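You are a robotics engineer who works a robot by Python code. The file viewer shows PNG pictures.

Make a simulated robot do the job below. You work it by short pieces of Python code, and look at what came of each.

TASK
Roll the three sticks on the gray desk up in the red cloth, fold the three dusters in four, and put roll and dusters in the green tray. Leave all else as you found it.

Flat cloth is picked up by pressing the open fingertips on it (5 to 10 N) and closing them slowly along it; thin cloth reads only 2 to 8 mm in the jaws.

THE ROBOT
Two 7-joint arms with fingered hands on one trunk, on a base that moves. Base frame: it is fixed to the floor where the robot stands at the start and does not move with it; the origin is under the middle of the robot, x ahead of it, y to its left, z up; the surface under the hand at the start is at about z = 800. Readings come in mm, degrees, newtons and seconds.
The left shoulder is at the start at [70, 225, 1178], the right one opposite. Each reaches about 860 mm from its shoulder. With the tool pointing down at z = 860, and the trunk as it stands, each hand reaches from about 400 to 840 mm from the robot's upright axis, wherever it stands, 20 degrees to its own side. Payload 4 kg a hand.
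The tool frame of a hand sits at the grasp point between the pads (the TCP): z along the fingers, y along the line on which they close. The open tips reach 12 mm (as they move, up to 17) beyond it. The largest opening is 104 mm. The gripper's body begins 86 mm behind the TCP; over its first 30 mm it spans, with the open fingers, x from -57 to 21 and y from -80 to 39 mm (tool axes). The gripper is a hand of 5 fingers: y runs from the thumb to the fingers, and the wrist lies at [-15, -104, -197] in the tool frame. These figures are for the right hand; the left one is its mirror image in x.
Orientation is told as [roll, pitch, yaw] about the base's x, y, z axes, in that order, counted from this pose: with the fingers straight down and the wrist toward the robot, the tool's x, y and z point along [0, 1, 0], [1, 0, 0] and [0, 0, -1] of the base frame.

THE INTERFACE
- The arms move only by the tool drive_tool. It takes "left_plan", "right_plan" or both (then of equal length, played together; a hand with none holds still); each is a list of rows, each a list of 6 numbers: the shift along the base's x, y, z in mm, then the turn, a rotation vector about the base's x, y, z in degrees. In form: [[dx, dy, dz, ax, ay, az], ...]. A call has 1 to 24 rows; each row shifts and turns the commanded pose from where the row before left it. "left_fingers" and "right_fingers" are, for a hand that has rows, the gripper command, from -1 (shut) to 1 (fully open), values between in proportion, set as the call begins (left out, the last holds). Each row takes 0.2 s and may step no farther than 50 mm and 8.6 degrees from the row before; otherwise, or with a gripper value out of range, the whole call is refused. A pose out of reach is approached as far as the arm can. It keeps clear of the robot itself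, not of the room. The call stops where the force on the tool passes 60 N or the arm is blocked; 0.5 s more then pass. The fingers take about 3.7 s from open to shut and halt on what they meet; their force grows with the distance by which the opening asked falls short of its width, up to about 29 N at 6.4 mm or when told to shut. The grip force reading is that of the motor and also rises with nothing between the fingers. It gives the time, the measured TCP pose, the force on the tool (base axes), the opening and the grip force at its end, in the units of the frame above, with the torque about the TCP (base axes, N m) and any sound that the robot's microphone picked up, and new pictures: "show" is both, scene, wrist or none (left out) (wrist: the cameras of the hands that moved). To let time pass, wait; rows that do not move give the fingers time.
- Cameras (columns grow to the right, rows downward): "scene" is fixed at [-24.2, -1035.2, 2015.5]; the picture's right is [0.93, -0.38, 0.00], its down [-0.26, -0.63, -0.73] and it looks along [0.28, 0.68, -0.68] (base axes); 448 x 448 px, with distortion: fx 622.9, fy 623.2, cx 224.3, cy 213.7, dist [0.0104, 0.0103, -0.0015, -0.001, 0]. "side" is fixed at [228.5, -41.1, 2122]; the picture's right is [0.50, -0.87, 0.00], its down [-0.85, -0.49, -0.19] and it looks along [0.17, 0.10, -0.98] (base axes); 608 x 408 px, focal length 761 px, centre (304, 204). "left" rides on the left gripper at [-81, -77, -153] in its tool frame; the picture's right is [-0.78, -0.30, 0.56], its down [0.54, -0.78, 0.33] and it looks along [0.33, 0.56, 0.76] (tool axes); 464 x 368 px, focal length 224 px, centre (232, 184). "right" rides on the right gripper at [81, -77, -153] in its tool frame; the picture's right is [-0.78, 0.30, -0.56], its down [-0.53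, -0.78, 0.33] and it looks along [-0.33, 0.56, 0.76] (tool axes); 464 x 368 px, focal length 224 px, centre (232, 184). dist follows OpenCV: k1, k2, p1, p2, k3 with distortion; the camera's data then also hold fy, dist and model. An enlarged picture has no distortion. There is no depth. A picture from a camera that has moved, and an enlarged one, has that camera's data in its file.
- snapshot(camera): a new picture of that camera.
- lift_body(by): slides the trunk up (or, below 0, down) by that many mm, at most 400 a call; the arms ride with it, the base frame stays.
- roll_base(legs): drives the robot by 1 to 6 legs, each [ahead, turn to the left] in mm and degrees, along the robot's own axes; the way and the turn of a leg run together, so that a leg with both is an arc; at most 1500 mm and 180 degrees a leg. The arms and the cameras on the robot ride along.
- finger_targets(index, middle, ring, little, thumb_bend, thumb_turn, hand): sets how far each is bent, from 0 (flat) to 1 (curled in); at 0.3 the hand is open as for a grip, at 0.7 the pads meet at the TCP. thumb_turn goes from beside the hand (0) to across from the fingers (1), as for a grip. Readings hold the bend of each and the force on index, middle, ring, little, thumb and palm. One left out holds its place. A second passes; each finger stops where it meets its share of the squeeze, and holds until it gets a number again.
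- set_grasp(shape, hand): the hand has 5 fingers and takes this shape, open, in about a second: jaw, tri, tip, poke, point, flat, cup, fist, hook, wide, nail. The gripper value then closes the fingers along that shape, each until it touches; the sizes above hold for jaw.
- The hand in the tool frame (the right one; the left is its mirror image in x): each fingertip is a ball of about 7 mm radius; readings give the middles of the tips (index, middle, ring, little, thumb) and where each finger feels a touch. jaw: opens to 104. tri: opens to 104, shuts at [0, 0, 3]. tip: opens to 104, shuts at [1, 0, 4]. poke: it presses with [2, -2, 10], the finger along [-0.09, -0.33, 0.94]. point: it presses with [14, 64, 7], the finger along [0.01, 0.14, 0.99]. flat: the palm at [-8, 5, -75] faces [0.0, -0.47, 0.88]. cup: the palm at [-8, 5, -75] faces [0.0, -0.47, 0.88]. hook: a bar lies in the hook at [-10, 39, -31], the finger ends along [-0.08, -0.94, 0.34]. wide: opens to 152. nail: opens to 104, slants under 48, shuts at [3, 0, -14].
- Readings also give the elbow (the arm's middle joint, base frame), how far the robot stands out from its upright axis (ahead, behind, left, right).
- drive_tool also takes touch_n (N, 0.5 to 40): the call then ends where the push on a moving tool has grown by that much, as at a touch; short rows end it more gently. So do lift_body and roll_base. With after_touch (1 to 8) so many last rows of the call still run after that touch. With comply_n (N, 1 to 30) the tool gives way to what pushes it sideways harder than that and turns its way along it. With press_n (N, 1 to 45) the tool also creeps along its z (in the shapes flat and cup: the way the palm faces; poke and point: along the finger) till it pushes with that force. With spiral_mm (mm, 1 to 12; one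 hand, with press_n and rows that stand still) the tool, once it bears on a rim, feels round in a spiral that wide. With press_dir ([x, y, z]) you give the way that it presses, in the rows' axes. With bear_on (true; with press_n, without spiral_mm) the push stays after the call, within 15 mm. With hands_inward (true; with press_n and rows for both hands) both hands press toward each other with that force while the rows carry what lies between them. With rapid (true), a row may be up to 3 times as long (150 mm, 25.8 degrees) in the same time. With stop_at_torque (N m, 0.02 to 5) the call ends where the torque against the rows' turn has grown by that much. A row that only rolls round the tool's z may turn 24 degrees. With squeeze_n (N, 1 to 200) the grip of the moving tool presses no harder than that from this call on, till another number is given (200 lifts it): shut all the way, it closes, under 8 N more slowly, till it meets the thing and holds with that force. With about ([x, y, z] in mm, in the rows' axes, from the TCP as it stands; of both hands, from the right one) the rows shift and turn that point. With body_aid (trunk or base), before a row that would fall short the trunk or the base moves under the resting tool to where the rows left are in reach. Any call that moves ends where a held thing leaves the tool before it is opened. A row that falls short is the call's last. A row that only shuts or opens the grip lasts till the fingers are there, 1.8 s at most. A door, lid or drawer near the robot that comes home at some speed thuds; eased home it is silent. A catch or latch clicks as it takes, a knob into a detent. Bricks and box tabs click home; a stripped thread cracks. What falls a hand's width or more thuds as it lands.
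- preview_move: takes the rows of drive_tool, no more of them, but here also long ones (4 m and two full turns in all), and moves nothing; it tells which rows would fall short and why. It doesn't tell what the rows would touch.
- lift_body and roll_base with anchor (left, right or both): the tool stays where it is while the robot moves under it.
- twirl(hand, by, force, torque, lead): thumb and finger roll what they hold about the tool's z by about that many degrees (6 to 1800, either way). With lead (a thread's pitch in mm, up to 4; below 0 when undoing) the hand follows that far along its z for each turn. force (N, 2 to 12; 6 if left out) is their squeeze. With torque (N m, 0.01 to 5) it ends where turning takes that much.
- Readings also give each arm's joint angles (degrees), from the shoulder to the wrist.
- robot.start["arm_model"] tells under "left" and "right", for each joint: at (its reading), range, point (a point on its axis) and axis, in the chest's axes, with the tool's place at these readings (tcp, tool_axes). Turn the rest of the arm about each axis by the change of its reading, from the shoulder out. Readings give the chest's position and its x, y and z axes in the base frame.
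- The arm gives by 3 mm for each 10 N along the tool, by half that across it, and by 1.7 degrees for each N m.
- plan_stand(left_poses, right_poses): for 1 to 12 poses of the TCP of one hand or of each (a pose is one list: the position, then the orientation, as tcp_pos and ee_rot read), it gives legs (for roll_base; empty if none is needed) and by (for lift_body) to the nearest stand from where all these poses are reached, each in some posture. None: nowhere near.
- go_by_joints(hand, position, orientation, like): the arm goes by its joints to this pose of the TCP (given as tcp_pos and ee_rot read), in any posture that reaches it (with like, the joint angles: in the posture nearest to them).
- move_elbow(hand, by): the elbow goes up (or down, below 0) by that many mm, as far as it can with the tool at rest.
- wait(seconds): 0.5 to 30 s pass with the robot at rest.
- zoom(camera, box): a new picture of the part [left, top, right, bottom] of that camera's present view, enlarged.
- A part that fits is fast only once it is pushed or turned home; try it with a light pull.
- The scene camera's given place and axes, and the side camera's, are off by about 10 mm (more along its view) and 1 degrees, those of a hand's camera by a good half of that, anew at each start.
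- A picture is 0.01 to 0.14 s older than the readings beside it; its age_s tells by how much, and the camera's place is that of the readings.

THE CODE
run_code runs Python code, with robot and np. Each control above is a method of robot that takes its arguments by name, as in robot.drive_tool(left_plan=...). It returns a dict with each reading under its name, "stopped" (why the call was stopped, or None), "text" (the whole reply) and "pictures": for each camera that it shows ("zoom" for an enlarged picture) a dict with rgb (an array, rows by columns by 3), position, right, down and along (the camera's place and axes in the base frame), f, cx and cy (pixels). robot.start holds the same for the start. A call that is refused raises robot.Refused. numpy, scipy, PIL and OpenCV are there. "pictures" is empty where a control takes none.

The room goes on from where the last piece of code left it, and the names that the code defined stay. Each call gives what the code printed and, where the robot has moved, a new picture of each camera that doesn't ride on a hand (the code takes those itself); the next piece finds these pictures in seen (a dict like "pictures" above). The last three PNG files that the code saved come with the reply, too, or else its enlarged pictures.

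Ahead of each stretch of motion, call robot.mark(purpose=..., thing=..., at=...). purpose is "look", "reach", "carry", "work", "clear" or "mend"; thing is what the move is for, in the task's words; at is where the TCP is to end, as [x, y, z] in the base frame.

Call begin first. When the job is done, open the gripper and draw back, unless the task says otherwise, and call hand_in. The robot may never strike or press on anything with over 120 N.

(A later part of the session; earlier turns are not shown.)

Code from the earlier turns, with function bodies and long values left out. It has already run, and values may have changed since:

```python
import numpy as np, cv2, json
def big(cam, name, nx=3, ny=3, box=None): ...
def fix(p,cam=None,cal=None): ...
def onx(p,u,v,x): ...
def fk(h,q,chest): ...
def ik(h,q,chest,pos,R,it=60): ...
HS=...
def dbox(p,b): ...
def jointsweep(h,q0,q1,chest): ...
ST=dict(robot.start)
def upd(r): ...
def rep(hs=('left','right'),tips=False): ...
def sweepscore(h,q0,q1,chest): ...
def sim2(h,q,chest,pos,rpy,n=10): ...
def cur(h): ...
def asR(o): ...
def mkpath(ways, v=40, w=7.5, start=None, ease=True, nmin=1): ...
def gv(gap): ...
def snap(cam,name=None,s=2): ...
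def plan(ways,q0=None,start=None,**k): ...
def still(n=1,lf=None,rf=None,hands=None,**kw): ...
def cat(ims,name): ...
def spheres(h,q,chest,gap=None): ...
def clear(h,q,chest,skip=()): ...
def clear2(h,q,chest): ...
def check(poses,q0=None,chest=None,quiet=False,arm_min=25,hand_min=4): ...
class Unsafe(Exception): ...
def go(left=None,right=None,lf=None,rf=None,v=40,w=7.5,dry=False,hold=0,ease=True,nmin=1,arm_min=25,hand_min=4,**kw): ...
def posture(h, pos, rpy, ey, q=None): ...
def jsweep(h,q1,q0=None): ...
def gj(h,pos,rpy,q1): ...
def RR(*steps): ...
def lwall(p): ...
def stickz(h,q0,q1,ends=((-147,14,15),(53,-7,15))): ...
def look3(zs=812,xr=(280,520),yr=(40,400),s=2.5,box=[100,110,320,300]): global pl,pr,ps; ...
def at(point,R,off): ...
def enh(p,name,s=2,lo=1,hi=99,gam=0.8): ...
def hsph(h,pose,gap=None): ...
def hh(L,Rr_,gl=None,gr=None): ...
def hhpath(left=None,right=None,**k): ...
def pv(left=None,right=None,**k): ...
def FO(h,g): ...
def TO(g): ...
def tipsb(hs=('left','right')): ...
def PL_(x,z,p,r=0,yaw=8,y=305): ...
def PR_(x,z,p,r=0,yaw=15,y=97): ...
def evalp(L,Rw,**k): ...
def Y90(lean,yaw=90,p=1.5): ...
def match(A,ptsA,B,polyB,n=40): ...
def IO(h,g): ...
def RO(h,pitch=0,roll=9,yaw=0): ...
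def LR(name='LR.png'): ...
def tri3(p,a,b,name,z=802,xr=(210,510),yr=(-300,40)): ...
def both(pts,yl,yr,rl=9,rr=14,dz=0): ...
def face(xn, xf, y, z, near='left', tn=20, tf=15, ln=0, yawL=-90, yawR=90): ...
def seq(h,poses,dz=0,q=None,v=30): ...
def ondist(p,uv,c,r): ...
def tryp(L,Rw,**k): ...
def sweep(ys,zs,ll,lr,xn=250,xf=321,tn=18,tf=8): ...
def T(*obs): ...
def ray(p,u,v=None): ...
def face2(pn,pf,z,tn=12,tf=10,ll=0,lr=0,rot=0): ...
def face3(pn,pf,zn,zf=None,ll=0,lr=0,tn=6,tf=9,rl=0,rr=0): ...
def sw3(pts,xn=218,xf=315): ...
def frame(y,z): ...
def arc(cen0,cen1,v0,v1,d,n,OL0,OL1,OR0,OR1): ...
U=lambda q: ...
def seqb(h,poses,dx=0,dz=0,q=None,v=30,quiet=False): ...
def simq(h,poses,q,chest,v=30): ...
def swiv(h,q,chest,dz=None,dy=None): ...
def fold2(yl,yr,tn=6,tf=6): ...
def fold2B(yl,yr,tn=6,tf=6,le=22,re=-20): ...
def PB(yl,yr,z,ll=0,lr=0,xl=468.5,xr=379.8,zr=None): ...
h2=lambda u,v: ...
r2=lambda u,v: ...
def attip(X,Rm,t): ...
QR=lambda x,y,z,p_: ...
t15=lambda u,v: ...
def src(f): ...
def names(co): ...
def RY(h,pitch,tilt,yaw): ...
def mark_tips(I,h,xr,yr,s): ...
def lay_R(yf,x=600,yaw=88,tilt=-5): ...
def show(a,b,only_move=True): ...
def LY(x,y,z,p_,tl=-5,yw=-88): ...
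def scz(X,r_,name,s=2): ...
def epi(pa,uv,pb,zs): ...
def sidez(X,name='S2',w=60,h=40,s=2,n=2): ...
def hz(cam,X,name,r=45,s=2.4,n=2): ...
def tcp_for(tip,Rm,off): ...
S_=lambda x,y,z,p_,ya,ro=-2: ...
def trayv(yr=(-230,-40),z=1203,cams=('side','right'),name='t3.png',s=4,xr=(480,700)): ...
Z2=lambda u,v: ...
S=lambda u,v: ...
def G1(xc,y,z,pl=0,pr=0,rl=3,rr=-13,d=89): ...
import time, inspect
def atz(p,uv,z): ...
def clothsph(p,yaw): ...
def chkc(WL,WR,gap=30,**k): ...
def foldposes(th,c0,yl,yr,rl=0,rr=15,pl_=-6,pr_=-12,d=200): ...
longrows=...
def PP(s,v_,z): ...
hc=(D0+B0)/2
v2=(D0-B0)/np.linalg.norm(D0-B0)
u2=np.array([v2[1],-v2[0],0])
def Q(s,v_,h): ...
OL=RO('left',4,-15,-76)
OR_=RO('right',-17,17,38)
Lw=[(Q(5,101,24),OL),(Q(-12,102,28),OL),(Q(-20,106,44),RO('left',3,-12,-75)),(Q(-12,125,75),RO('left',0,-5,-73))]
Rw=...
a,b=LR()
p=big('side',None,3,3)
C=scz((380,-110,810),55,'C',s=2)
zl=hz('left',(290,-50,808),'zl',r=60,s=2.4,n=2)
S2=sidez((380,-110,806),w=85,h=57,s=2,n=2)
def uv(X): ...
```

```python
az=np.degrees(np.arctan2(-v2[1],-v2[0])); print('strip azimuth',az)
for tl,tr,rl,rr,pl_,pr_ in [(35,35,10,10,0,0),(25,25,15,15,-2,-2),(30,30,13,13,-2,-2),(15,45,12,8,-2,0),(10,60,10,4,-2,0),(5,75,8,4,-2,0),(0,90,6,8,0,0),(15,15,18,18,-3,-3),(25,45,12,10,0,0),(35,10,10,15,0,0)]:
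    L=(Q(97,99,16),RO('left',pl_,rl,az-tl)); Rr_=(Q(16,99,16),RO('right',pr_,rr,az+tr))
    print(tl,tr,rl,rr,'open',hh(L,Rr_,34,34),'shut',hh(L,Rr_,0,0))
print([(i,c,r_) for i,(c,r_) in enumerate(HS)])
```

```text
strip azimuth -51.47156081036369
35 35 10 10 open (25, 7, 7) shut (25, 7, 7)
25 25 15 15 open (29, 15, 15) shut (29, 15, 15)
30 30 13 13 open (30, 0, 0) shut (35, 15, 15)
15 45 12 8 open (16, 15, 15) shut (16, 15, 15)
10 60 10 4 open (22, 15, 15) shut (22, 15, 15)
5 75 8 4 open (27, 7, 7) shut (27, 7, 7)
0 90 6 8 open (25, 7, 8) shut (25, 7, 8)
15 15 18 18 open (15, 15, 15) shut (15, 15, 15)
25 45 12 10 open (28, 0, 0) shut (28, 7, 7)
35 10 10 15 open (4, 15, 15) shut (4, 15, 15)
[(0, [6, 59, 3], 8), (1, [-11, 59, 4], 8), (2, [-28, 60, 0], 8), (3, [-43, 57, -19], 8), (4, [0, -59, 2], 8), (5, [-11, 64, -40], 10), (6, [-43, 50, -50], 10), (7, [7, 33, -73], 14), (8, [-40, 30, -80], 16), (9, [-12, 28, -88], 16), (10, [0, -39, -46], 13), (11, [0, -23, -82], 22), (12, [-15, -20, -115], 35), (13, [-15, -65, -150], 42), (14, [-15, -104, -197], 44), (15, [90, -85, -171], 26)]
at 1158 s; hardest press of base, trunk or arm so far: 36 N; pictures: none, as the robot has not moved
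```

```python
ql=np.array(ST['left_joint angles'],float); qr=np.array(ST['right_joint angles'],float); chest=np.array(ST['chest position'])
PLp=(Q(97,99,16),RO('left',-2,12,-80)); PRp=(Q(16,99,16),RO('right',-2,12,-21))
Lapp=[(Q(22,97,38),RO('left',15,2,-72)),(Q(14,113,18),RO('left',15,2,-72)),(Q(30,118,50),RO('left',8,6,-75)),(Q(97,101,45),PLp[1]),PLp]
Rapp=[(Q(-8,-20,75),RO('right',-4,13,8)),(Q(8,70,62),RO('right',-2,12,-15)),(Q(16,97,35),PRp[1]),PRp]
q1,d=simq('left',Lapp,ql,chest); print('L app',q1.round(0),d)
q2,d=simq('right',Rapp,qr,chest); print('R app',q2.round(0),d)
def pair(c,psi,d=81,pitch=-2,roll=12,toe=29,pl=None):
    # psi: azimuth of the laying direction
    f=np.array([np.cos(np.radians(psi)),np.sin(np.radians(psi)),0]); s=np.array([-f[1],f[0],0]); c=np.array(c,float)
    return (c+s*d/2,RO('left',pitch,roll,psi-toe)),(c-s*d/2,RO('right',pitch,roll,psi+toe))
route=[pair((345,-60,880),-51),pair((378,-100,1000),-42),pair((385,-75,1100),-22,roll=17,pitch=-6),pair((390,-35,1230),-5,roll=24,pitch=-14),pair((405,-12,1370),0,roll=24,pitch=-22),pair((450,-10,1462),0,roll=22,pitch=-26),pair((532,-10,1455),0,roll=20,pitch=-26),
 pair((538,-10,1415),0,roll=19,pitch=-24),pair((585,-10,1376),0,roll=18,pitch=-22),pair((645,-10,1322),0,roll=16,pitch=-22),pair((605,-10,1290),0,roll=15,pitch=-20),pair((552,-10,1236),0,roll=14,pitch=-16)]
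for i,(l_,r_) in enumerate(route):
    q1,d1=simq('left',[l_],q1,chest); q2,d2=simq('right',[r_],q2,chest)
    print(i,((l_[0]+r_[0])/2).round(0),hh(l_,r_,0,0)); print('    L',q1.round(0),d1); print('    R',q2.round(0),d2)
```

```text
L app [ 22.  12. -54.  60.  72. -50. -62.] {'arm': (75, 'lwall'), 'hand': (49, 'hand10', 'desk'), 'mg': (30, 2), 'er': 0.0, 'ey': 301}
R app [  27.   23. -104.   89.  162.   75.  -47.] {'arm': (196, 'desk'), 'hand': (49, 'hand10', 'desk'), 'mg': (1, 5), 'er': 0.0, 'ey': -336}
0 [345. -60. 880.] (26, 15, 15)
    L [ 26.  13. -55.  69.  67. -56. -49.] {'arm': (96, 'lwall'), 'hand': (60, 'hand10', 'desk'), 'mg': (36, 2), 'er': 0.0, 'ey': 281}
    R [ 27.  32. -95. 104. 164.  78. -57.] {'arm': (206, 'desk'), 'hand': (60, 'hand10', 'desk'), 'mg': (0, 5), 'er': 0.0, 'ey': -344}
1 [ 378. -100. 1000.] (26, 15, 15)
    L [ 31.  13. -53.  86.  57. -64. -22.] {'arm': (65, 'shelf'), 'hand': (18, 'hand14', 'shelf'), 'mg': (36, 2), 'er': 0.0, 'ey': 287}
    R [ -24.   -0.  -13.  126.  164.   64. -150.] {'arm': (253, 'shelf'), 'hand': (126, 'hand10', 'desk'), 'mg': (0, 5), 'er': 33.7, 'ey': -219}
2 [ 385.  -75. 1100.] (47, 0, 0)
    L [ 27.  20. -44. 109.  49. -69.   6.] {'arm': (51, 'lwall'), 'hand': (5, 'hand8', 'shelf'), 'mg': (35, 4), 'er': 0.0, 'ey': 327}
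    R [ -15.  -11.  -20.  137.  164.   80. -170.] {'arm': (273, 'shelf'), 'hand': (80, 'hand5', 'shelf'), 'mg': (0, 5), 'er': 77.5, 'ey': -149}
3 [ 390.  -35. 1230.] (47, 0, 0)
    L [ 26.  25. -30. 130.  48. -76.  28.] {'arm': (22, 'lwall'), 'hand': (7, 'hand8', 'shelf'), 'mg': (14, 4), 'er': 0.0, 'ey': 355}
    R [   4.  -17.  -31.  144.  164.  102. -170.] {'arm': (273, 'shelf'), 'hand': (78, 'hand5', 'shelf'), 'mg': (0, 5), 'er': 129.2, 'ey': -118}
4 [ 405.  -12. 1370.] (47, 0, 0)
    L [ 43.  23. -21. 135.  54. -88.  39.] {'arm': (23, 'lwall'), 'hand': (55, 'hand3', 'tray_f'), 'mg': (9, 4), 'er': 0.0, 'ey': 354}
    R [  25.  -23.  -31.  144.  164.  114. -170.] {'arm': (247, 'shelf'), 'hand': (102, 'hand2', 'tray_f'), 'mg': (0, 5), 'er': 142.5, 'ey': -89}
5 [ 450.  -10. 1462.] (47, 0, 0)
    L [ 60.  20. -20. 123.  58. -92.  38.] {'arm': (33, 'lwall'), 'hand': (151, 'hand2', 'tray_f'), 'mg': (10, 4), 'er': 0.0, 'ey': 345}
    R [  39.  -23.  -27.  140.  164.  114. -170.] {'arm': (188, 'shelf'), 'hand': (153, 'hand2', 'tray_f'), 'mg': (0, 5), 'er': 161.0, 'ey': -89}
6 [ 532.  -10. 1455.] (47, 0, 0)
    L [ 62.  18. -23. 108.  55. -84.  27.] {'arm': (50, 'lwall'), 'hand': (122, 'hand8', 'bwall'), 'mg': (23, 4), 'er': 0.0, 'ey': 328}
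    R [  45.  -23.  -19.  123.  164.  105. -170.] {'arm': (169, 'shelf'), 'hand': (175, 'hand2', 'bwall'), 'mg': (0, 5), 'er': 171.7, 'ey': -90}
7 [ 538.  -10. 1415.] (47, 0, 0)
    L [ 58.  19. -24. 108.  54. -82.  25.] {'arm': (56, 'lwall'), 'hand': (114, 'hand8', 'bwall'), 'mg': (32, 6), 'er': 0.0, 'ey': 323}
    R [  41.  -23.  -20.  122.  164.  102. -170.] {'arm': (170, 'shelf'), 'hand': (152, 'hand4', 'tray_f'), 'mg': (0, 5), 'er': 165.6, 'ey': -92}
8 [ 585.  -10. 1376.] (47, 0, 0)
    L [ 57.  17. -26.  98.  53. -77.  18.] {'arm': (57, 'lwall'), 'hand': (66, 'hand8', 'bwall'), 'mg': (34, 6), 'er': 0.0, 'ey': 322}
    R [  41.  -23.  -16.  111.  164.   94. -170.] {'arm': (165, 'tray_f'), 'hand': (110, 'hand5', 'bwall'), 'mg': (0, 5), 'er': 168.6, 'ey': -92}
9 [ 645.  -10. 1322.] (47, 0, 0)
    L [ 57.  15. -29.  84.  51. -67.   8.] {'arm': (66, 'lwall'), 'hand': (8, 'hand8', 'bwall'), 'mg': (38, 2), 'er': 0.0, 'ey': 313}
    R [  43.  -23.  -11.   94.  164.   80. -170.] {'arm': (125, 'tray_f'), 'hand': (37, 'hand5', 'bwall'), 'mg': (0, 5), 'er': 168.2, 'ey': -93}
10 [ 605.  -10. 1290.] (47, 0, 0)
    L [ 50.  17. -30.  94.  48. -69.  13.] {'arm': (64, 'lwall'), 'hand': (19, 'hand8', 'bwall'), 'mg': (39, 2), 'er': 0.0, 'ey': 314}
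    R [  35.  -23.  -15.  102.  164.   84. -170.] {'arm': (126, 'tray_f'), 'hand': (42, 'hand5', 'bwall'), 'mg': (0, 5), 'er': 160.1, 'ey': -93}
11 [ 552.  -10. 1236.] (47, 0, 0)
    L [ 41.  20. -32. 104.  44. -71.  18.] {'arm': (48, 'lwall'), 'hand': (26, 'hand4', 'tray_f'), 'mg': (40, 4), 'er': 0.0, 'ey': 330}
    R [  23.  -18.  -22.  112.  164.   86. -170.] {'arm': (139, 'tray_f'), 'hand': (-1, 'hand4', 'tray_f'), 'mg': (0, 5), 'er': 148.5, 'ey': -95}
at 1158 s; hardest press of base, trunk or arm so far: 36 N; pictures: none, as the robot has not moved
```

```python
for pit,ro in [(6,8),(12,8),(16,4),(10,0),(20,8)]:
    Rapp=[(Q(-14,-70,78),RO('right',pit,ro,27)),(Q(-6,0,78),RO('right',pit,ro+2,10)),(Q(8,70,62),RO('right',pit/2,12,-14)),(Q(16,97,35),PRp[1]),PRp]
    q2,d=simq('right',Rapp,qr,chest); print(pit,ro,'R app',q2.round(0),d,fk('right',q2,chest)[2][3].round(0))
    print('    ',robot.preview_move(right_plan=longrows('right',Rapp))['text'].split('\n')[0][:200])
```

```text
6 8 R app [ -7.  17. -57.  89. 141.  58. -79.] {'arm': (130, 'shelf'), 'hand': (49, 'hand10', 'desk'), 'mg': (1, 5), 'er': 46.3, 'ey': -308} [   8. -308. 1121.]
     every row is in reach
12 8 R app [  3.  22. -70.  89. 147.  65. -69.] {'arm': (128, 'shelf'), 'hand': (49, 'hand10', 'desk'), 'mg': (6, 5), 'er': 113.0, 'ey': -330} [  56. -330. 1128.]
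     every row is in reach
16 4 R app [ -9.  16. -53.  89. 140.  57. -82.] {'arm': (127, 'shelf'), 'hand': (49, 'hand10', 'desk'), 'mg': (5, 5), 'er': 124.8, 'ey': -300} [  -4. -300. 1121.]
     every row is in reach
10 0 R app [-13.  13. -47.  89. 138.  53. -87.] {'arm': (131, 'shelf'), 'hand': (49, 'hand10', 'desk'), 'mg': (0, 5), 'er': 121.9, 'ey': -283} [ -25. -283. 1120.]
     every row is in reach
20 8 R app [ 13.  24. -85.  89. 153.  70. -60.] {'arm': (104, 'shelf'), 'hand': (49, 'hand10', 'desk'), 'mg': (1, 5), 'er': 176.1, 'ey': -341} [ 107. -341. 1139.]
     every row is in reach
at 1158 s; hardest press of base, trunk or arm so far: 36 N; pictures: scene, side
```

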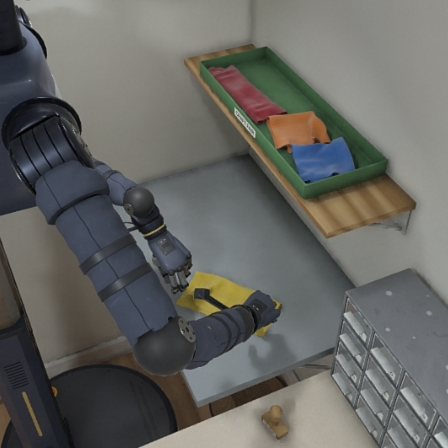

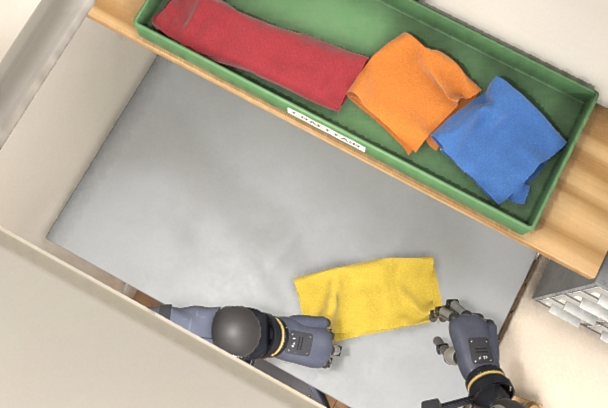

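```python
pr,_=cur('right')
for nm,O,dp in [('roll+',RO('right',-10,26,28),(0,0,0)),('roll-',RO('right',-10,2,28),(0,0,0)),('pitch+',RO('right',2,14,28),(0,0,0)),('yaw-',RO('right',-10,14,14),(0,0,0)),('yaw+',RO('right',-10,14,42),(0,0,0)),('+y',RO('right',-10,14,28),(0,50,0)),('-x',RO('right',-10,14,28),(-50,0,0)),('+z',RO('right',-10,14,28),(0,0,50))]:
    q2,d=simq('right',[(np.array(pr)+dp,O)],qr,chest,v=10); print(nm,q2.round(0),fk('right',q2,chest)[2][3].round(0))
```

```text
roll+ [  7.  47. -45.  77. 122. -26. -61.] [  77. -457. 1209.]
roll- [  45.   54. -109.   94.  136.   25.  -63.] [ 175. -482. 1288.]
pitch+ [  61.   50. -126.   88.  141.    8.  -45.] [ 226. -467. 1323.]
yaw- [ 34.  56. -96.  92. 132.  22. -48.] [ 146. -487. 1272.]
yaw+ [ 13.  50. -53.  81. 113. -24. -64.] [  95. -467. 1223.]
+y [  40.   51. -100.   90.  127.   13.  -49.] [ 173. -470. 1267.]
-x [ 14.  59. -72.  93. 109.   4. -46.] [  85. -498. 1260.]
+z [  43.   62. -100.   97.  125.    8.  -47.] [ 150. -507. 1313.]
at 1158 s; hardest press of base, trunk or arm so far: 36 N; pictures: none, as the robot has not moved
```

```python
def fullsim(qL,qR,Lapp,Rapp,route):
    q1,d=simq('left',Lapp,qL,chest); print('L app',q1.round(0),d)
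    q2,d=simq('right',Rapp,qR,chest); print('R app',q2.round(0),d,fk('right',q2,chest)[2][3].round(0))
    for i,(l_,r_) in enumerate(route):
        q1,d1=simq('left',[l_],q1,chest); q2,d2=simq('right',[r_],q2,chest)
        print(i,((l_[0]+r_[0])/2).round(0),hh(l_,r_,0,0)); print('    L',q1.round(0),d1); print('    R',q2.round(0),d2)
Rapp=[(Q(-8,-20,75),RO('right',-2,13,10)),(Q(8,70,62),RO('right',-2,12,-15)),(Q(16,97,35),PRp[1]),PRp]
for dz in (-70,-100,-120):
    q2=swiv('right',qr,chest,dz=dz); print(dz,q2.round(0),fk('right',q2,chest)[2][3].round(0))
    q3,d=simq('right',Rapp,q2,chest); print('   ',q3.round(0),d)
q2=swiv('right',qr,chest,dz=-110)
route=[pair((345,-60,880),-51),pair((372,-100,1000),-42),pair((372,-80,1100),-22,roll=17,pitch=-8),pair((378,-50,1230),-5,roll=22,pitch=-16),pair((400,-25,1370),0,roll=22,pitch=-22),pair((450,-15,1462),0,roll=20,pitch=-26),pair((532,-12,1455),0,roll=20,pitch=-26),
 pair((538,-10,1415),0,roll=19,pitch=-24),pair((585,-10,1376),0,roll=18,pitch=-22),pair((645,-10,1322),0,roll=16,pitch=-22),pair((605,-10,1290),0,roll=15,pitch=-20),pair((552,-10,1236),0,roll=14,pitch=-16)]
fullsim(ql,q2,Lapp,Rapp,route)
```

```text
-70 [ 20.  55. -72.  87. 111.  -1. -45.] [ 110. -484. 1250.]
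    [  27.   23. -104.   89.  162.   75.  -47.] {'arm': (196, 'desk'), 'hand': (49, 'hand10', 'desk'), 'mg': (0, 5), 'er': 0.0, 'ey': -336}
-100 [ 20.  55. -72.  87. 111.  -1. -45.] [ 110. -484. 1250.]
    [  27.   23. -104.   89.  162.   75.  -47.] {'arm': (196, 'desk'), 'hand': (49, 'hand10', 'desk'), 'mg': (0, 5), 'er': 0.0, 'ey': -336}
-120 [ 20.  55. -72.  87. 111.  -1. -45.] [ 110. -484. 1250.]
    [  27.   23. -104.   89.  162.   75.  -47.] {'arm': (196, 'desk'), 'hand': (49, 'hand10', 'desk'), 'mg': (0, 5), 'er': 0.0, 'ey': -336}
L app [ 22.  12. -54.  60.  72. -50. -62.] {'arm': (75, 'lwall'), 'hand': (49, 'hand10', 'desk'), 'mg': (30, 2), 'er': 0.0, 'ey': 301}
R app [  27.   23. -104.   89.  162.   75.  -47.] {'arm': (196, 'desk'), 'hand': (49, 'hand10', 'desk'), 'mg': (0, 5), 'er': 0.0, 'ey': -336} [ 171. -336. 1161.]
0 [345. -60. 880.] (26, 15, 15)
    L [ 26.  13. -55.  69.  67. -56. -49.] {'arm': (96, 'lwall'), 'hand': (60, 'hand10', 'desk'), 'mg': (36, 2), 'er': 0.0, 'ey': 281}
    R [ 27.  32. -95. 104. 164.  79. -57.] {'arm': (206, 'desk'), 'hand': (60, 'hand10', 'desk'), 'mg': (0, 5), 'er': 0.0, 'ey': -344}
1 [ 372. -100. 1000.] (26, 15, 15)
    L [ 31.  13. -53.  88.  57. -64. -21.] {'arm': (70, 'shelf'), 'hand': (24, 'hand14', 'shelf'), 'mg': (36, 2), 'er': 0.0, 'ey': 288}
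    R [ -22.   11.  -20.  126.  164.   67. -137.] {'arm': (253, 'shelf'), 'hand': (126, 'hand10', 'desk'), 'mg': (0, 5), 'er': 34.0, 'ey': -262}
2 [ 372.  -80. 1100.] (47, 0, 0)
    L [ 24.  21. -44. 112.  48. -67.   6.] {'arm': (49, 'lwall'), 'hand': (20, 'hand8', 'shelf'), 'mg': (32, 4), 'er': 0.0, 'ey': 328}
    R [  86.   53. -138.  137.  164.   58.  -51.] {'arm': (227, 'shelf'), 'hand': (95, 'hand5', 'shelf'), 'mg': (0, 5), 'er': 142.3, 'ey': -294}
3 [ 378.  -50. 1230.] (47, 0, 0)
    L [ 25.  22. -32. 133.  42. -77.  29.] {'arm': (36, 'lwall'), 'hand': (22, 'hand8', 'shelf'), 'mg': (11, 4), 'er': 0.0, 'ey': 341}
    R [ 115.   56. -145.  139.  164.   31.  -47.] {'arm': (227, 'shelf'), 'hand': (68, 'hand6', 'tray_f'), 'mg': (0, 5), 'er': 33.1, 'ey': -470}
4 [ 400.  -25. 1370.] (47, 0, 0)
    L [ 44.  19. -23. 136.  50. -93.  40.] {'arm': (38, 'lwall'), 'hand': (67, 'hand3', 'tray_f'), 'mg': (8, 4), 'er': 0.0, 'ey': 339}
    R [ 143.   48. -145.  132.  164.    8.  -25.] {'arm': (245, 'tray_r'), 'hand': (68, 'hand3', 'tray_f'), 'mg': (0, 5), 'er': 43.5, 'ey': -461}
5 [ 450.  -15. 1462.] (47, 0, 0)
    L [ 60.  17. -20. 124.  55. -95.  37.] {'arm': (55, 'lwall'), 'hand': (153, 'hand2', 'tray_f'), 'mg': (9, 4), 'er': 0.0, 'ey': 324}
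    R [ 158.   38. -146.  121.  164.   -2.  -11.] {'arm': (312, 'tray_r'), 'hand': (143, 'hand2', 'tray_f'), 'mg': (0, 5), 'er': 17.9, 'ey': -422}
6 [ 532.  -12. 1455.] (47, 0, 0)
    L [ 61.  16. -21. 108.  54. -86.  25.] {'arm': (66, 'lwall'), 'hand': (122, 'hand8', 'bwall'), 'mg': (22, 6), 'er': 0.0, 'ey': 313}
    R [ 147.   34. -143.  108.  163.   -4.  -13.] {'arm': (287, 'bwall'), 'hand': (121, 'hand6', 'bwall'), 'mg': (1, 5), 'er': 0.0, 'ey': -401}
7 [ 538.  -10. 1415.] (47, 0, 0)
    L [ 57.  17. -22. 108.  52. -84.  24.] {'arm': (67, 'lwall'), 'hand': (114, 'hand8', 'bwall'), 'mg': (30, 6), 'er': 0.0, 'ey': 312}
    R [ 144.   32. -144.  108.  162.   -1.  -13.] {'arm': (277, 'bwall'), 'hand': (114, 'hand8', 'bwall'), 'mg': (2, 5), 'er': 0.0, 'ey': -393}
8 [ 585.  -10. 1376.] (47, 0, 0)
    L [ 56.  16. -24.  98.  51. -79.  17.] {'arm': (68, 'lwall'), 'hand': (66, 'hand8', 'bwall'), 'mg': (32, 6), 'er': 0.0, 'ey': 311}
    R [ 133.   30. -141.   98.  160.   -4.  -16.] {'arm': (230, 'bwall'), 'hand': (66, 'hand8', 'bwall'), 'mg': (3, 5), 'er': 0.0, 'ey': -379}
9 [ 645.  -10. 1322.] (47, 0, 0)
    L [ 56.  13. -26.  84.  50. -69.   7.] {'arm': (75, 'lwall'), 'hand': (8, 'hand8', 'bwall'), 'mg': (36, 2), 'er': 0.0, 'ey': 303}
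    R [ 119.   27. -135.   85.  157.   -5.  -20.] {'arm': (176, 'bwall'), 'hand': (8, 'hand8', 'bwall'), 'mg': (5, 5), 'er': 0.0, 'ey': -362}
10 [ 605.  -10. 1290.] (47, 0, 0)
    L [ 49.  16. -27.  94.  47. -71.  11.] {'arm': (73, 'lwall'), 'hand': (19, 'hand8', 'bwall'), 'mg': (37, 2), 'er': 0.0, 'ey': 305}
    R [ 123.   26. -142.   95.  158.    3.  -18.] {'arm': (185, 'bwall'), 'hand': (19, 'hand8', 'bwall'), 'mg': (5, 3), 'er': 0.0, 'ey': -361}
11 [ 552.  -10. 1236.] (47, 0, 0)
    L [ 40.  19. -30. 104.  42. -73.  16.] {'arm': (58, 'lwall'), 'hand': (26, 'hand4', 'tray_f'), 'mg': (39, 2), 'er': 0.0, 'ey': 320}
    R [ 122.   27. -146.  104.  159.   10.  -20.] {'arm': (169, 'tray_r'), 'hand': (27, 'hand10', 'tray_f'), 'mg': (1, 3), 'er': 10.5, 'ey': -355}
at 1158 s; hardest press of base, trunk or arm so far: 36 N; pictures: none, as the robot has not moved
```

```python
Ppre=(Q(8,70,70),RO('right',-2,12,-17))
for q0 in ([0,10,-45,89,-10,-58,55],[10,20,-60,89,10,-58,40],[15,25,-70,89,20,-60,30]):
    qt,e=ik('right',np.array(q0,float),chest,Ppre[0],Ppre[1],it=100); print(qt.round(0),e,fk('right',qt,chest)[2][3].round(0))
    out=[]
    for t in np.linspace(0,1,9):
        q=qr*(1-t)+qt*t; p_,R_,_,_=fk('right',q,chest); a_,b_=clear2('right',q,chest); out.append((p_.round(0).tolist(),round(a_[0]),round(b_[0])))
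    print(out)
qt,e=ik('right',np.array([10,20,-60,89,10,-58,40.]),chest,Ppre[0],Ppre[1],it=100)
fullsim(ql,qt,Lapp,[(Q(16,97,35),PRp[1]),PRp],route)
```

```text
[-18.  15. -38. 103. -33. -53.  75.] 0.00025188370305077775 [ -51. -300. 1130.]
[([382.0, -228.0, 872.0], 207, 98), ([342.0, -162.0, 866.0], 217, 92), ([306.0, -113.0, 860.0], 220, 87), ([279.0, -78.0, 855.0], 214, 84), ([264.0, -55.0, 849.0], 212, 81), ([261.0, -43.0, 846.0], 214, 80), ([270.0, -43.0, 847.0], 220, 83), ([285.0, -56.0, 854.0], 228, 90), ([301.0, -84.0, 870.0], 238, 103)]
[-14.  19. -44. 103. -32. -56.  82.] 0.0001738797113664296 [ -30. -322. 1131.]
[([382.0, -228.0, 872.0], 207, 98), ([340.0, -166.0, 865.0], 217, 91), ([300.0, -122.0, 857.0], 222, 86), ([271.0, -90.0, 849.0], 216, 81), ([254.0, -70.0, 842.0], 213, 76), ([251.0, -59.0, 838.0], 215, 75), ([261.0, -56.0, 839.0], 220, 77), ([279.0, -64.0, 849.0], 227, 86), ([301.0, -84.0, 870.0], 237, 103)]
[-11.  22. -48. 103. -32. -58.  86.] 0.004191974184531379 [ -13. -336. 1133.]
[([382.0, -228.0, 872.0], 207, 98), ([338.0, -169.0, 864.0], 217, 91), ([297.0, -127.0, 855.0], 223, 85), ([265.0, -98.0, 846.0], 217, 79), ([248.0, -80.0, 838.0], 214, 74), ([245.0, -69.0, 833.0], 215, 72), ([255.0, -66.0, 834.0], 220, 74), ([276.0, -70.0, 846.0], 227, 84), ([301.0, -84.0, 870.0], 236, 103)]
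L app [ 22.  12. -54.  60.  72. -50. -62.] {'arm': (75, 'lwall'), 'hand': (49, 'hand10', 'desk'), 'mg': (30, 2), 'er': 0.0, 'ey': 301}
R app [-14.  11. -45.  89. -43. -52.  92.] {'arm': (199, 'desk'), 'hand': (49, 'hand10', 'desk'), 'mg': (34, 2), 'er': 0.0, 'ey': -277} [ -32. -277. 1121.]
0 [345. -60. 880.] (26, 15, 15)
    L [ 26.  13. -55.  69.  67. -56. -49.] {'arm': (96, 'lwall'), 'hand': (60, 'hand10', 'desk'), 'mg': (36, 2), 'er': 0.0, 'ey': 281}
    R [-14.  17. -42. 104. -33. -60.  82.] {'arm': (206, 'desk'), 'hand': (60, 'hand10', 'desk'), 'mg': (35, 2), 'er': 0.0, 'ey': -283}
1 [ 372. -100. 1000.] (26, 15, 15)
    L [ 31.  13. -53.  88.  57. -64. -21.] {'arm': (70, 'shelf'), 'hand': (24, 'hand14', 'shelf'), 'mg': (36, 2), 'er': 0.0, 'ey': 288}
    R [ -8.  30. -37. 126. -11. -71.  65.] {'arm': (250, 'desk'), 'hand': (126, 'hand10', 'desk'), 'mg': (18, 4), 'er': 0.0, 'ey': -316}
2 [ 372.  -80. 1100.] (47, 0, 0)
    L [ 24.  21. -44. 112.  48. -67.   6.] {'arm': (49, 'lwall'), 'hand': (20, 'hand8', 'shelf'), 'mg': (32, 4), 'er': 0.0, 'ey': 328}
    R [  0.  43. -33. 138.  14. -65.  53.] {'arm': (250, 'shelf'), 'hand': (82, 'hand5', 'shelf'), 'mg': (6, 4), 'er': 0.0, 'ey': -388}
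3 [ 378.  -50. 1230.] (47, 0, 0)
    L [ 25.  22. -32. 133.  42. -77.  29.] {'arm': (36, 'lwall'), 'hand': (22, 'hand8', 'shelf'), 'mg': (11, 4), 'er': 0.0, 'ey': 341}
    R [ 20.  49. -28. 141.  47. -62.  42.] {'arm': (237, 'tray_r'), 'hand': (71, 'hand5', 'shelf'), 'mg': (2, 4), 'er': 0.0, 'ey': -446}
4 [ 400.  -25. 1370.] (47, 0, 0)
    L [ 44.  19. -23. 136.  50. -93.  40.] {'arm': (38, 'lwall'), 'hand': (67, 'hand3', 'tray_f'), 'mg': (8, 4), 'er': 0.0, 'ey': 339}
    R [ 47.  41. -26. 137.  63. -76.  44.] {'arm': (228, 'shelf'), 'hand': (77, 'hand3', 'tray_f'), 'mg': (2, 4), 'er': 0.0, 'ey': -437}
5 [ 450.  -15. 1462.] (47, 0, 0)
    L [ 60.  17. -20. 124.  55. -95.  37.] {'arm': (55, 'lwall'), 'hand': (153, 'hand2', 'tray_f'), 'mg': (9, 4), 'er': 0.0, 'ey': 324}
    R [ 65.  34. -28. 124.  66. -81.  42.] {'arm': (196, 'shelf'), 'hand': (153, 'hand2', 'tray_f'), 'mg': (8, 4), 'er': 0.0, 'ey': -403}
6 [ 532.  -12. 1455.] (47, 0, 0)
    L [ 61.  16. -21. 108.  54. -86.  25.] {'arm': (66, 'lwall'), 'hand': (122, 'hand8', 'bwall'), 'mg': (22, 6), 'er': 0.0, 'ey': 313}
    R [ 66.  30. -31. 108.  64. -75.  30.] {'arm': (180, 'shelf'), 'hand': (121, 'hand6', 'bwall'), 'mg': (22, 4), 'er': 0.0, 'ey': -381}
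7 [ 538.  -10. 1415.] (47, 0, 0)
    L [ 57.  17. -22. 108.  52. -84.  24.] {'arm': (67, 'lwall'), 'hand': (114, 'hand8', 'bwall'), 'mg': (30, 6), 'er': 0.0, 'ey': 312}
    R [ 63.  30. -33. 108.  62. -73.  29.] {'arm': (176, 'shelf'), 'hand': (114, 'hand8', 'bwall'), 'mg': (36, 4), 'er': 0.0, 'ey': -382}
8 [ 585.  -10. 1376.] (47, 0, 0)
    L [ 56.  16. -24.  98.  51. -79.  17.] {'arm': (68, 'lwall'), 'hand': (66, 'hand8', 'bwall'), 'mg': (32, 6), 'er': 0.0, 'ey': 311}
    R [ 62.  28. -36.  98.  61. -69.  22.] {'arm': (164, 'tray_r'), 'hand': (66, 'hand8', 'bwall'), 'mg': (37, 4), 'er': 0.0, 'ey': -368}
9 [ 645.  -10. 1322.] (47, 0, 0)
    L [ 56.  13. -26.  84.  50. -69.   7.] {'arm': (75, 'lwall'), 'hand': (8, 'hand8', 'bwall'), 'mg': (36, 2), 'er': 0.0, 'ey': 303}
    R [ 61.  24. -38.  85.  60. -61.  12.] {'arm': (120, 'tray_r'), 'hand': (8, 'hand8', 'bwall'), 'mg': (47, 2), 'er': 0.0, 'ey': -346}
10 [ 605.  -10. 1290.] (47, 0, 0)
    L [ 49.  16. -27.  94.  47. -71.  11.] {'arm': (73, 'lwall'), 'hand': (19, 'hand8', 'bwall'), 'mg': (37, 2), 'er': 0.0, 'ey': 305}
    R [ 55.  27. -39.  95.  56. -62.  18.] {'arm': (118, 'tray_r'), 'hand': (19, 'hand8', 'bwall'), 'mg': (48, 2), 'er': 0.0, 'ey': -351}
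11 [ 552.  -10. 1236.] (47, 0, 0)
    L [ 40.  19. -30. 104.  42. -73.  16.] {'arm': (58, 'lwall'), 'hand': (26, 'hand4', 'tray_f'), 'mg': (39, 2), 'er': 0.0, 'ey': 320}
    R [ 47.  31. -41. 105.  50. -63.  24.] {'arm': (106, 'tray_r'), 'hand': (26, 'hand4', 'tray_f'), 'mg': (39, 4), 'er': 0.0, 'ey': -368}
at 1158 s; hardest press of base, trunk or arm so far: 36 N; pictures: none, as the robot has not moved
```

```python
for ro,pit in [(30,-8),(38,-8),(45,-5),(38,5),(50,0)]:
    Rapp=[(Q(-16,-80,80),RO('right',pit,ro,28)),(Q(-8,-10,82),RO('right',pit,ro,8)),(Q(6,60,68),RO('right',pit/2,(ro+12)/2,-16)),(Q(16,95,45),PRp[1])]
    q=qr.copy(); s=''
    for w_ in Rapp:
        q,d=simq('right',[w_],q,chest,v=15); s+=' '+str(q[4:].round(0))+str(round(fk('right',q,chest)[2][3][2]))
    print(ro,pit,s,d['er'])
W1=[(Q(-16,-75,80),RO('right',-8,28,30))]
q2,d=simq('right',W1,qr,chest,v=15); print(q2.round(0),fk('right',q2,chest)[2][3].round(0))
for dz in (-50,-70):
    q3=swiv('right',q2,chest,dz=dz); print(dz,q3.round(0),fk('right',q3,chest)[2][3].round(0))
    Rapp=[(Q(-8,-10,80),RO('right',-4,22,10)),(Q(8,70,62),RO('right',-2,14,-15)),(Q(16,97,35),PRp[1]),PRp]
    q4,d=simq('right',Rapp,q3,chest); print('   ',q4.round(0),d,fk('right',q4,chest)[2][3].round(0))
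```

```text
30 -8  [123. -28. -57.]1214 [125.  16. -40.]1235 [149.  60. -56.]1178 [155.  74. -62.]1146 0.0
38 -8  [129. -39. -61.]1201 [128.  -5. -53.]1197 [144.  50. -61.]1167 [149.  69. -72.]1134 0.0
45 -5  [131. -47. -59.]1196 [133. -15. -54.]1190 [144.  46. -58.]1170 [149.  69. -72.]1133 0.0
38 5  [124. -34. -41.]1233 [120.  10. -11.]1269 [159.  61. -31.]1229 [161.  78. -52.]1164 0.0
50 0  [132. -52. -54.]1197 [135. -20. -48.]1192 [146.  45. -51.]1181 [152.  71. -67.]1139 0.0
[ 10.  49. -51.  80. 121. -26. -56.] [  87. -464. 1218.]
-50 [ -2.  36. -21.  80.  93. -42. -47.] [  41. -412. 1168.]
    [-29. -23.  -3.  89. -43. -22.  43.] {'arm': (210, 'stamp'), 'hand': (49, 'hand10', 'desk'), 'mg': (0, 2), 'er': 0.0, 'ey': -95} [ -96.  -95. 1166.]
-70 [ -5.  28. -10.  80.  84. -51. -48.] [  29. -379. 1148.]
    [-29. -21.  -5.  89. -44. -24.  46.] {'arm': (209, 'stamp'), 'hand': (49, 'hand10', 'desk'), 'mg': (2, 2), 'er': 0.0, 'ey': -104} [ -98. -104. 1163.]
at 1158 s; hardest press of base, trunk or arm so far: 36 N; pictures: none, as the robot has not moved
```

```python
Os=RO('left',15,2,-72); ftp=(-0.4,17.9,4.2)
Lw=[attip(Q(21,94,46),Os,ftp),attip(Q(20,101,28),Os,ftp),attip(Q(18,113,12.5),Os,ftp)]
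pr,Rr=cur('right')
Rw=[(Q(-17,-84,76),RO('right',-9,21,29)),(Q(-16,-78,79),RO('right',-8,25,30)),(Q(-16,-72,80),RO('right',-8,28,30))]
print([w[0].round(0) for w in Lw], evalp(Lw,Rw,v=9,w=5))
robot.mark(purpose='work',thing='yellow duster (smooth the corner)',at=Lw[-1][0].round(0).tolist())
r=go(Lw,Rw,v=8,w=5,hand_min=0)
rep()
zl=hz('left',(285,-50,808),'zl',r=65,s=2.2,n=1)
C=scz((295,-55,810),30,'C',s=2)
```

```text
[array([292., -42., 855.]), array([287., -37., 837.]), array([278., -29., 821.])] {'left': (71, 65, 305, 33, np.float64(0.0)), 'right': (202, 98, -465, 42, np.float64(0.0)), 'hh': (115, 8, 0)}
t 1160.9 stopped None chest [-36.3, -0.4, 1440.5]
left [277.4, -29.0, 821.0] [-1.9, 14.9, -72.4] F [0.6, 0.4, 0.0] gap 21.1 grip 0.1 ff [0.0, 0.0, 0.0, 0.0, 0.0, 0.0] 
   q [12.1, 11.1, -60.5, 80.8, 25.2, -57.1, -18.7] elbow [112.0, 271.0, 1123.0] clear 105 ('fore0.0', 'lwall')
right [371.0, -209.4, 879.9] [28.1, -8.1, 29.8] F [2.3, 0.3, 2.2] gap 22.6 grip 0.1 ff [0.0, 0.1, 0.0, 0.1, 0.0, 0.0] 
   q [10.8, 49.2, -52.1, 80.2, 121.9, -24.7, -56.6] elbow [88.0, -465.0, 1220.0] clear 121 ('hand8', 'cab')
C (448, 448, 3) 4647.8 487.2 -390.3
at 1161 s; hardest press of base, trunk or arm so far: 36 N; pictures: scene, side, zl_e.png, C.png, C_e.png
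```

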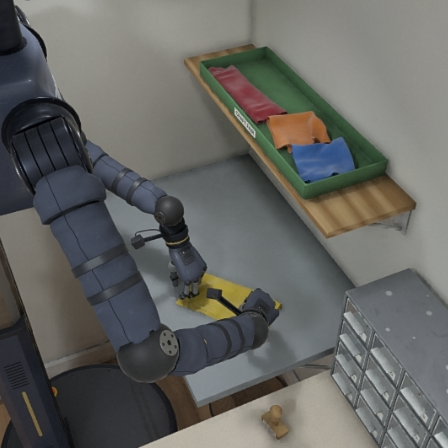

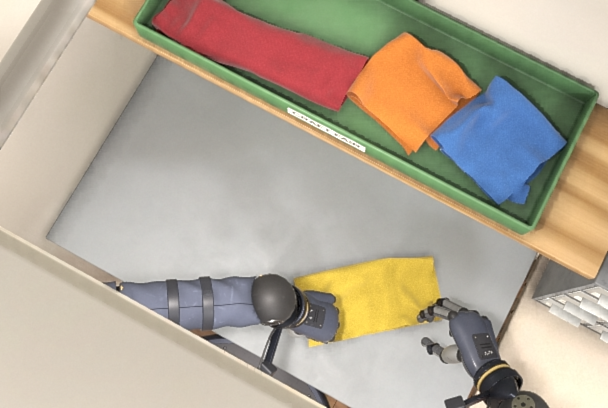

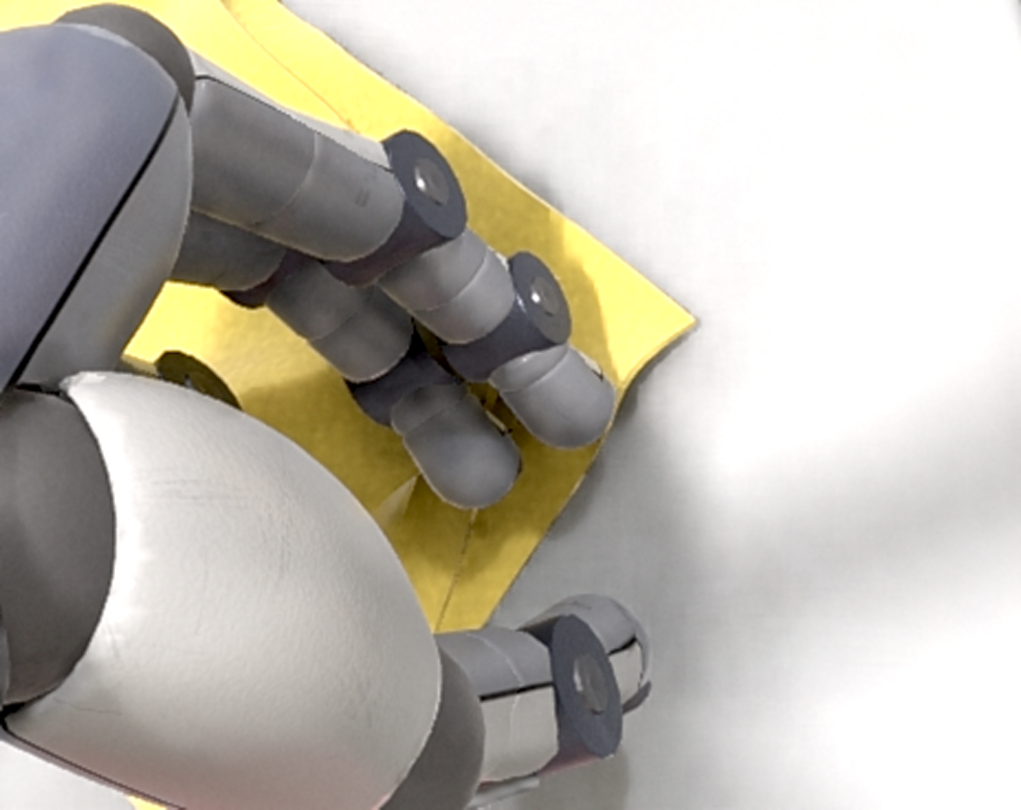

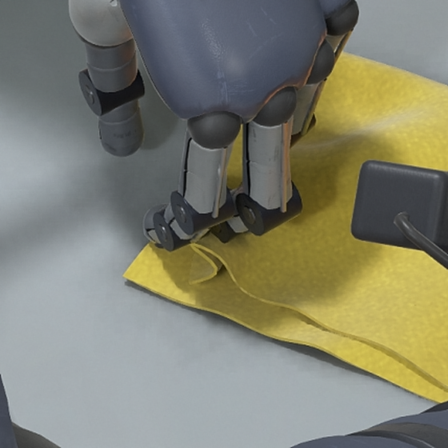

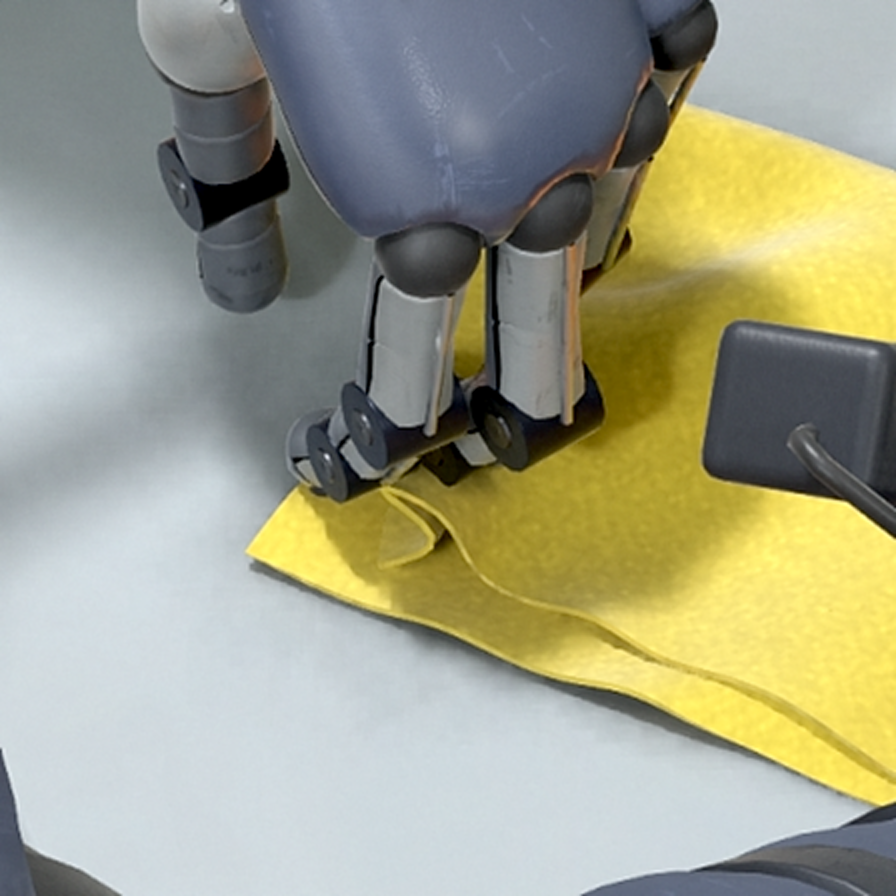

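```python
Lw=[attip(Q(19,108,30),Os,ftp),attip(Q(40,104,52),RO('left',9,5,-75),ftp),(Q(85,104,58),RO('left',0,11,-79))]
robot.mark(purpose='reach',thing='yellow duster (end, for the second fold)',at=Q(97,99,16).round(0).tolist())
r=go(Lw,None,v=14,w=5,hand_min=0)
time.sleep(1.5)
rep()
zl=hz('left',(285,-50,808),'zl',r=50,s=2.2,n=2)
C=scz((290,-55,810),24,'C',s=2)
S2=sidez((300,-45,806),w=40,h=27,s=2,n=2)
C=scz((290,-55,810),24,'C',s=2)
zl=hz('left',(285,-50,808),'zl',r=50,s=2.2,n=2)
S2=sidez((300,-45,806),w=40,h=27,s=2,n=2)
```

```text
t 1162.9 stopped None chest [-36.3, -0.2, 1440.9]
left [341.4, -8.8, 859.2] [-11.0, -0.3, -78.9] F [-0.2, 0.6, -0.5] gap 21.1 grip 0.0 ff [0.0, 0.0, 0.1, 0.0, 0.0, 0.0] 
   q [20.2, 17.0, -54.4, 75.2, 62.7, -53.4, -46.9] elbow [155.0, 306.0, 1144.0] clear 71 ('fore0.0', 'lwall')
right [370.8, -209.4, 879.7] [28.0, -8.0, 29.7] F [2.3, 0.2, 2.2] gap 22.6 grip 0.0 ff [0.0, 0.0, 0.0, 0.0, 0.1, 0.0] 
   q [10.8, 49.2, -52.0, 80.1, 121.9, -24.7, -56.7] elbow [88.0, -465.0, 1220.0] clear 120 ('hand8', 'cab')
C (448, 448, 3) 5813.8 572.1 -544.0
C (448, 448, 3) 5813.8 572.1 -544.0
at 1163 s; hardest press of base, trunk or arm so far: 36 N; pictures: scene, side, C_e.png, zl_e.png, S2_e.png
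```

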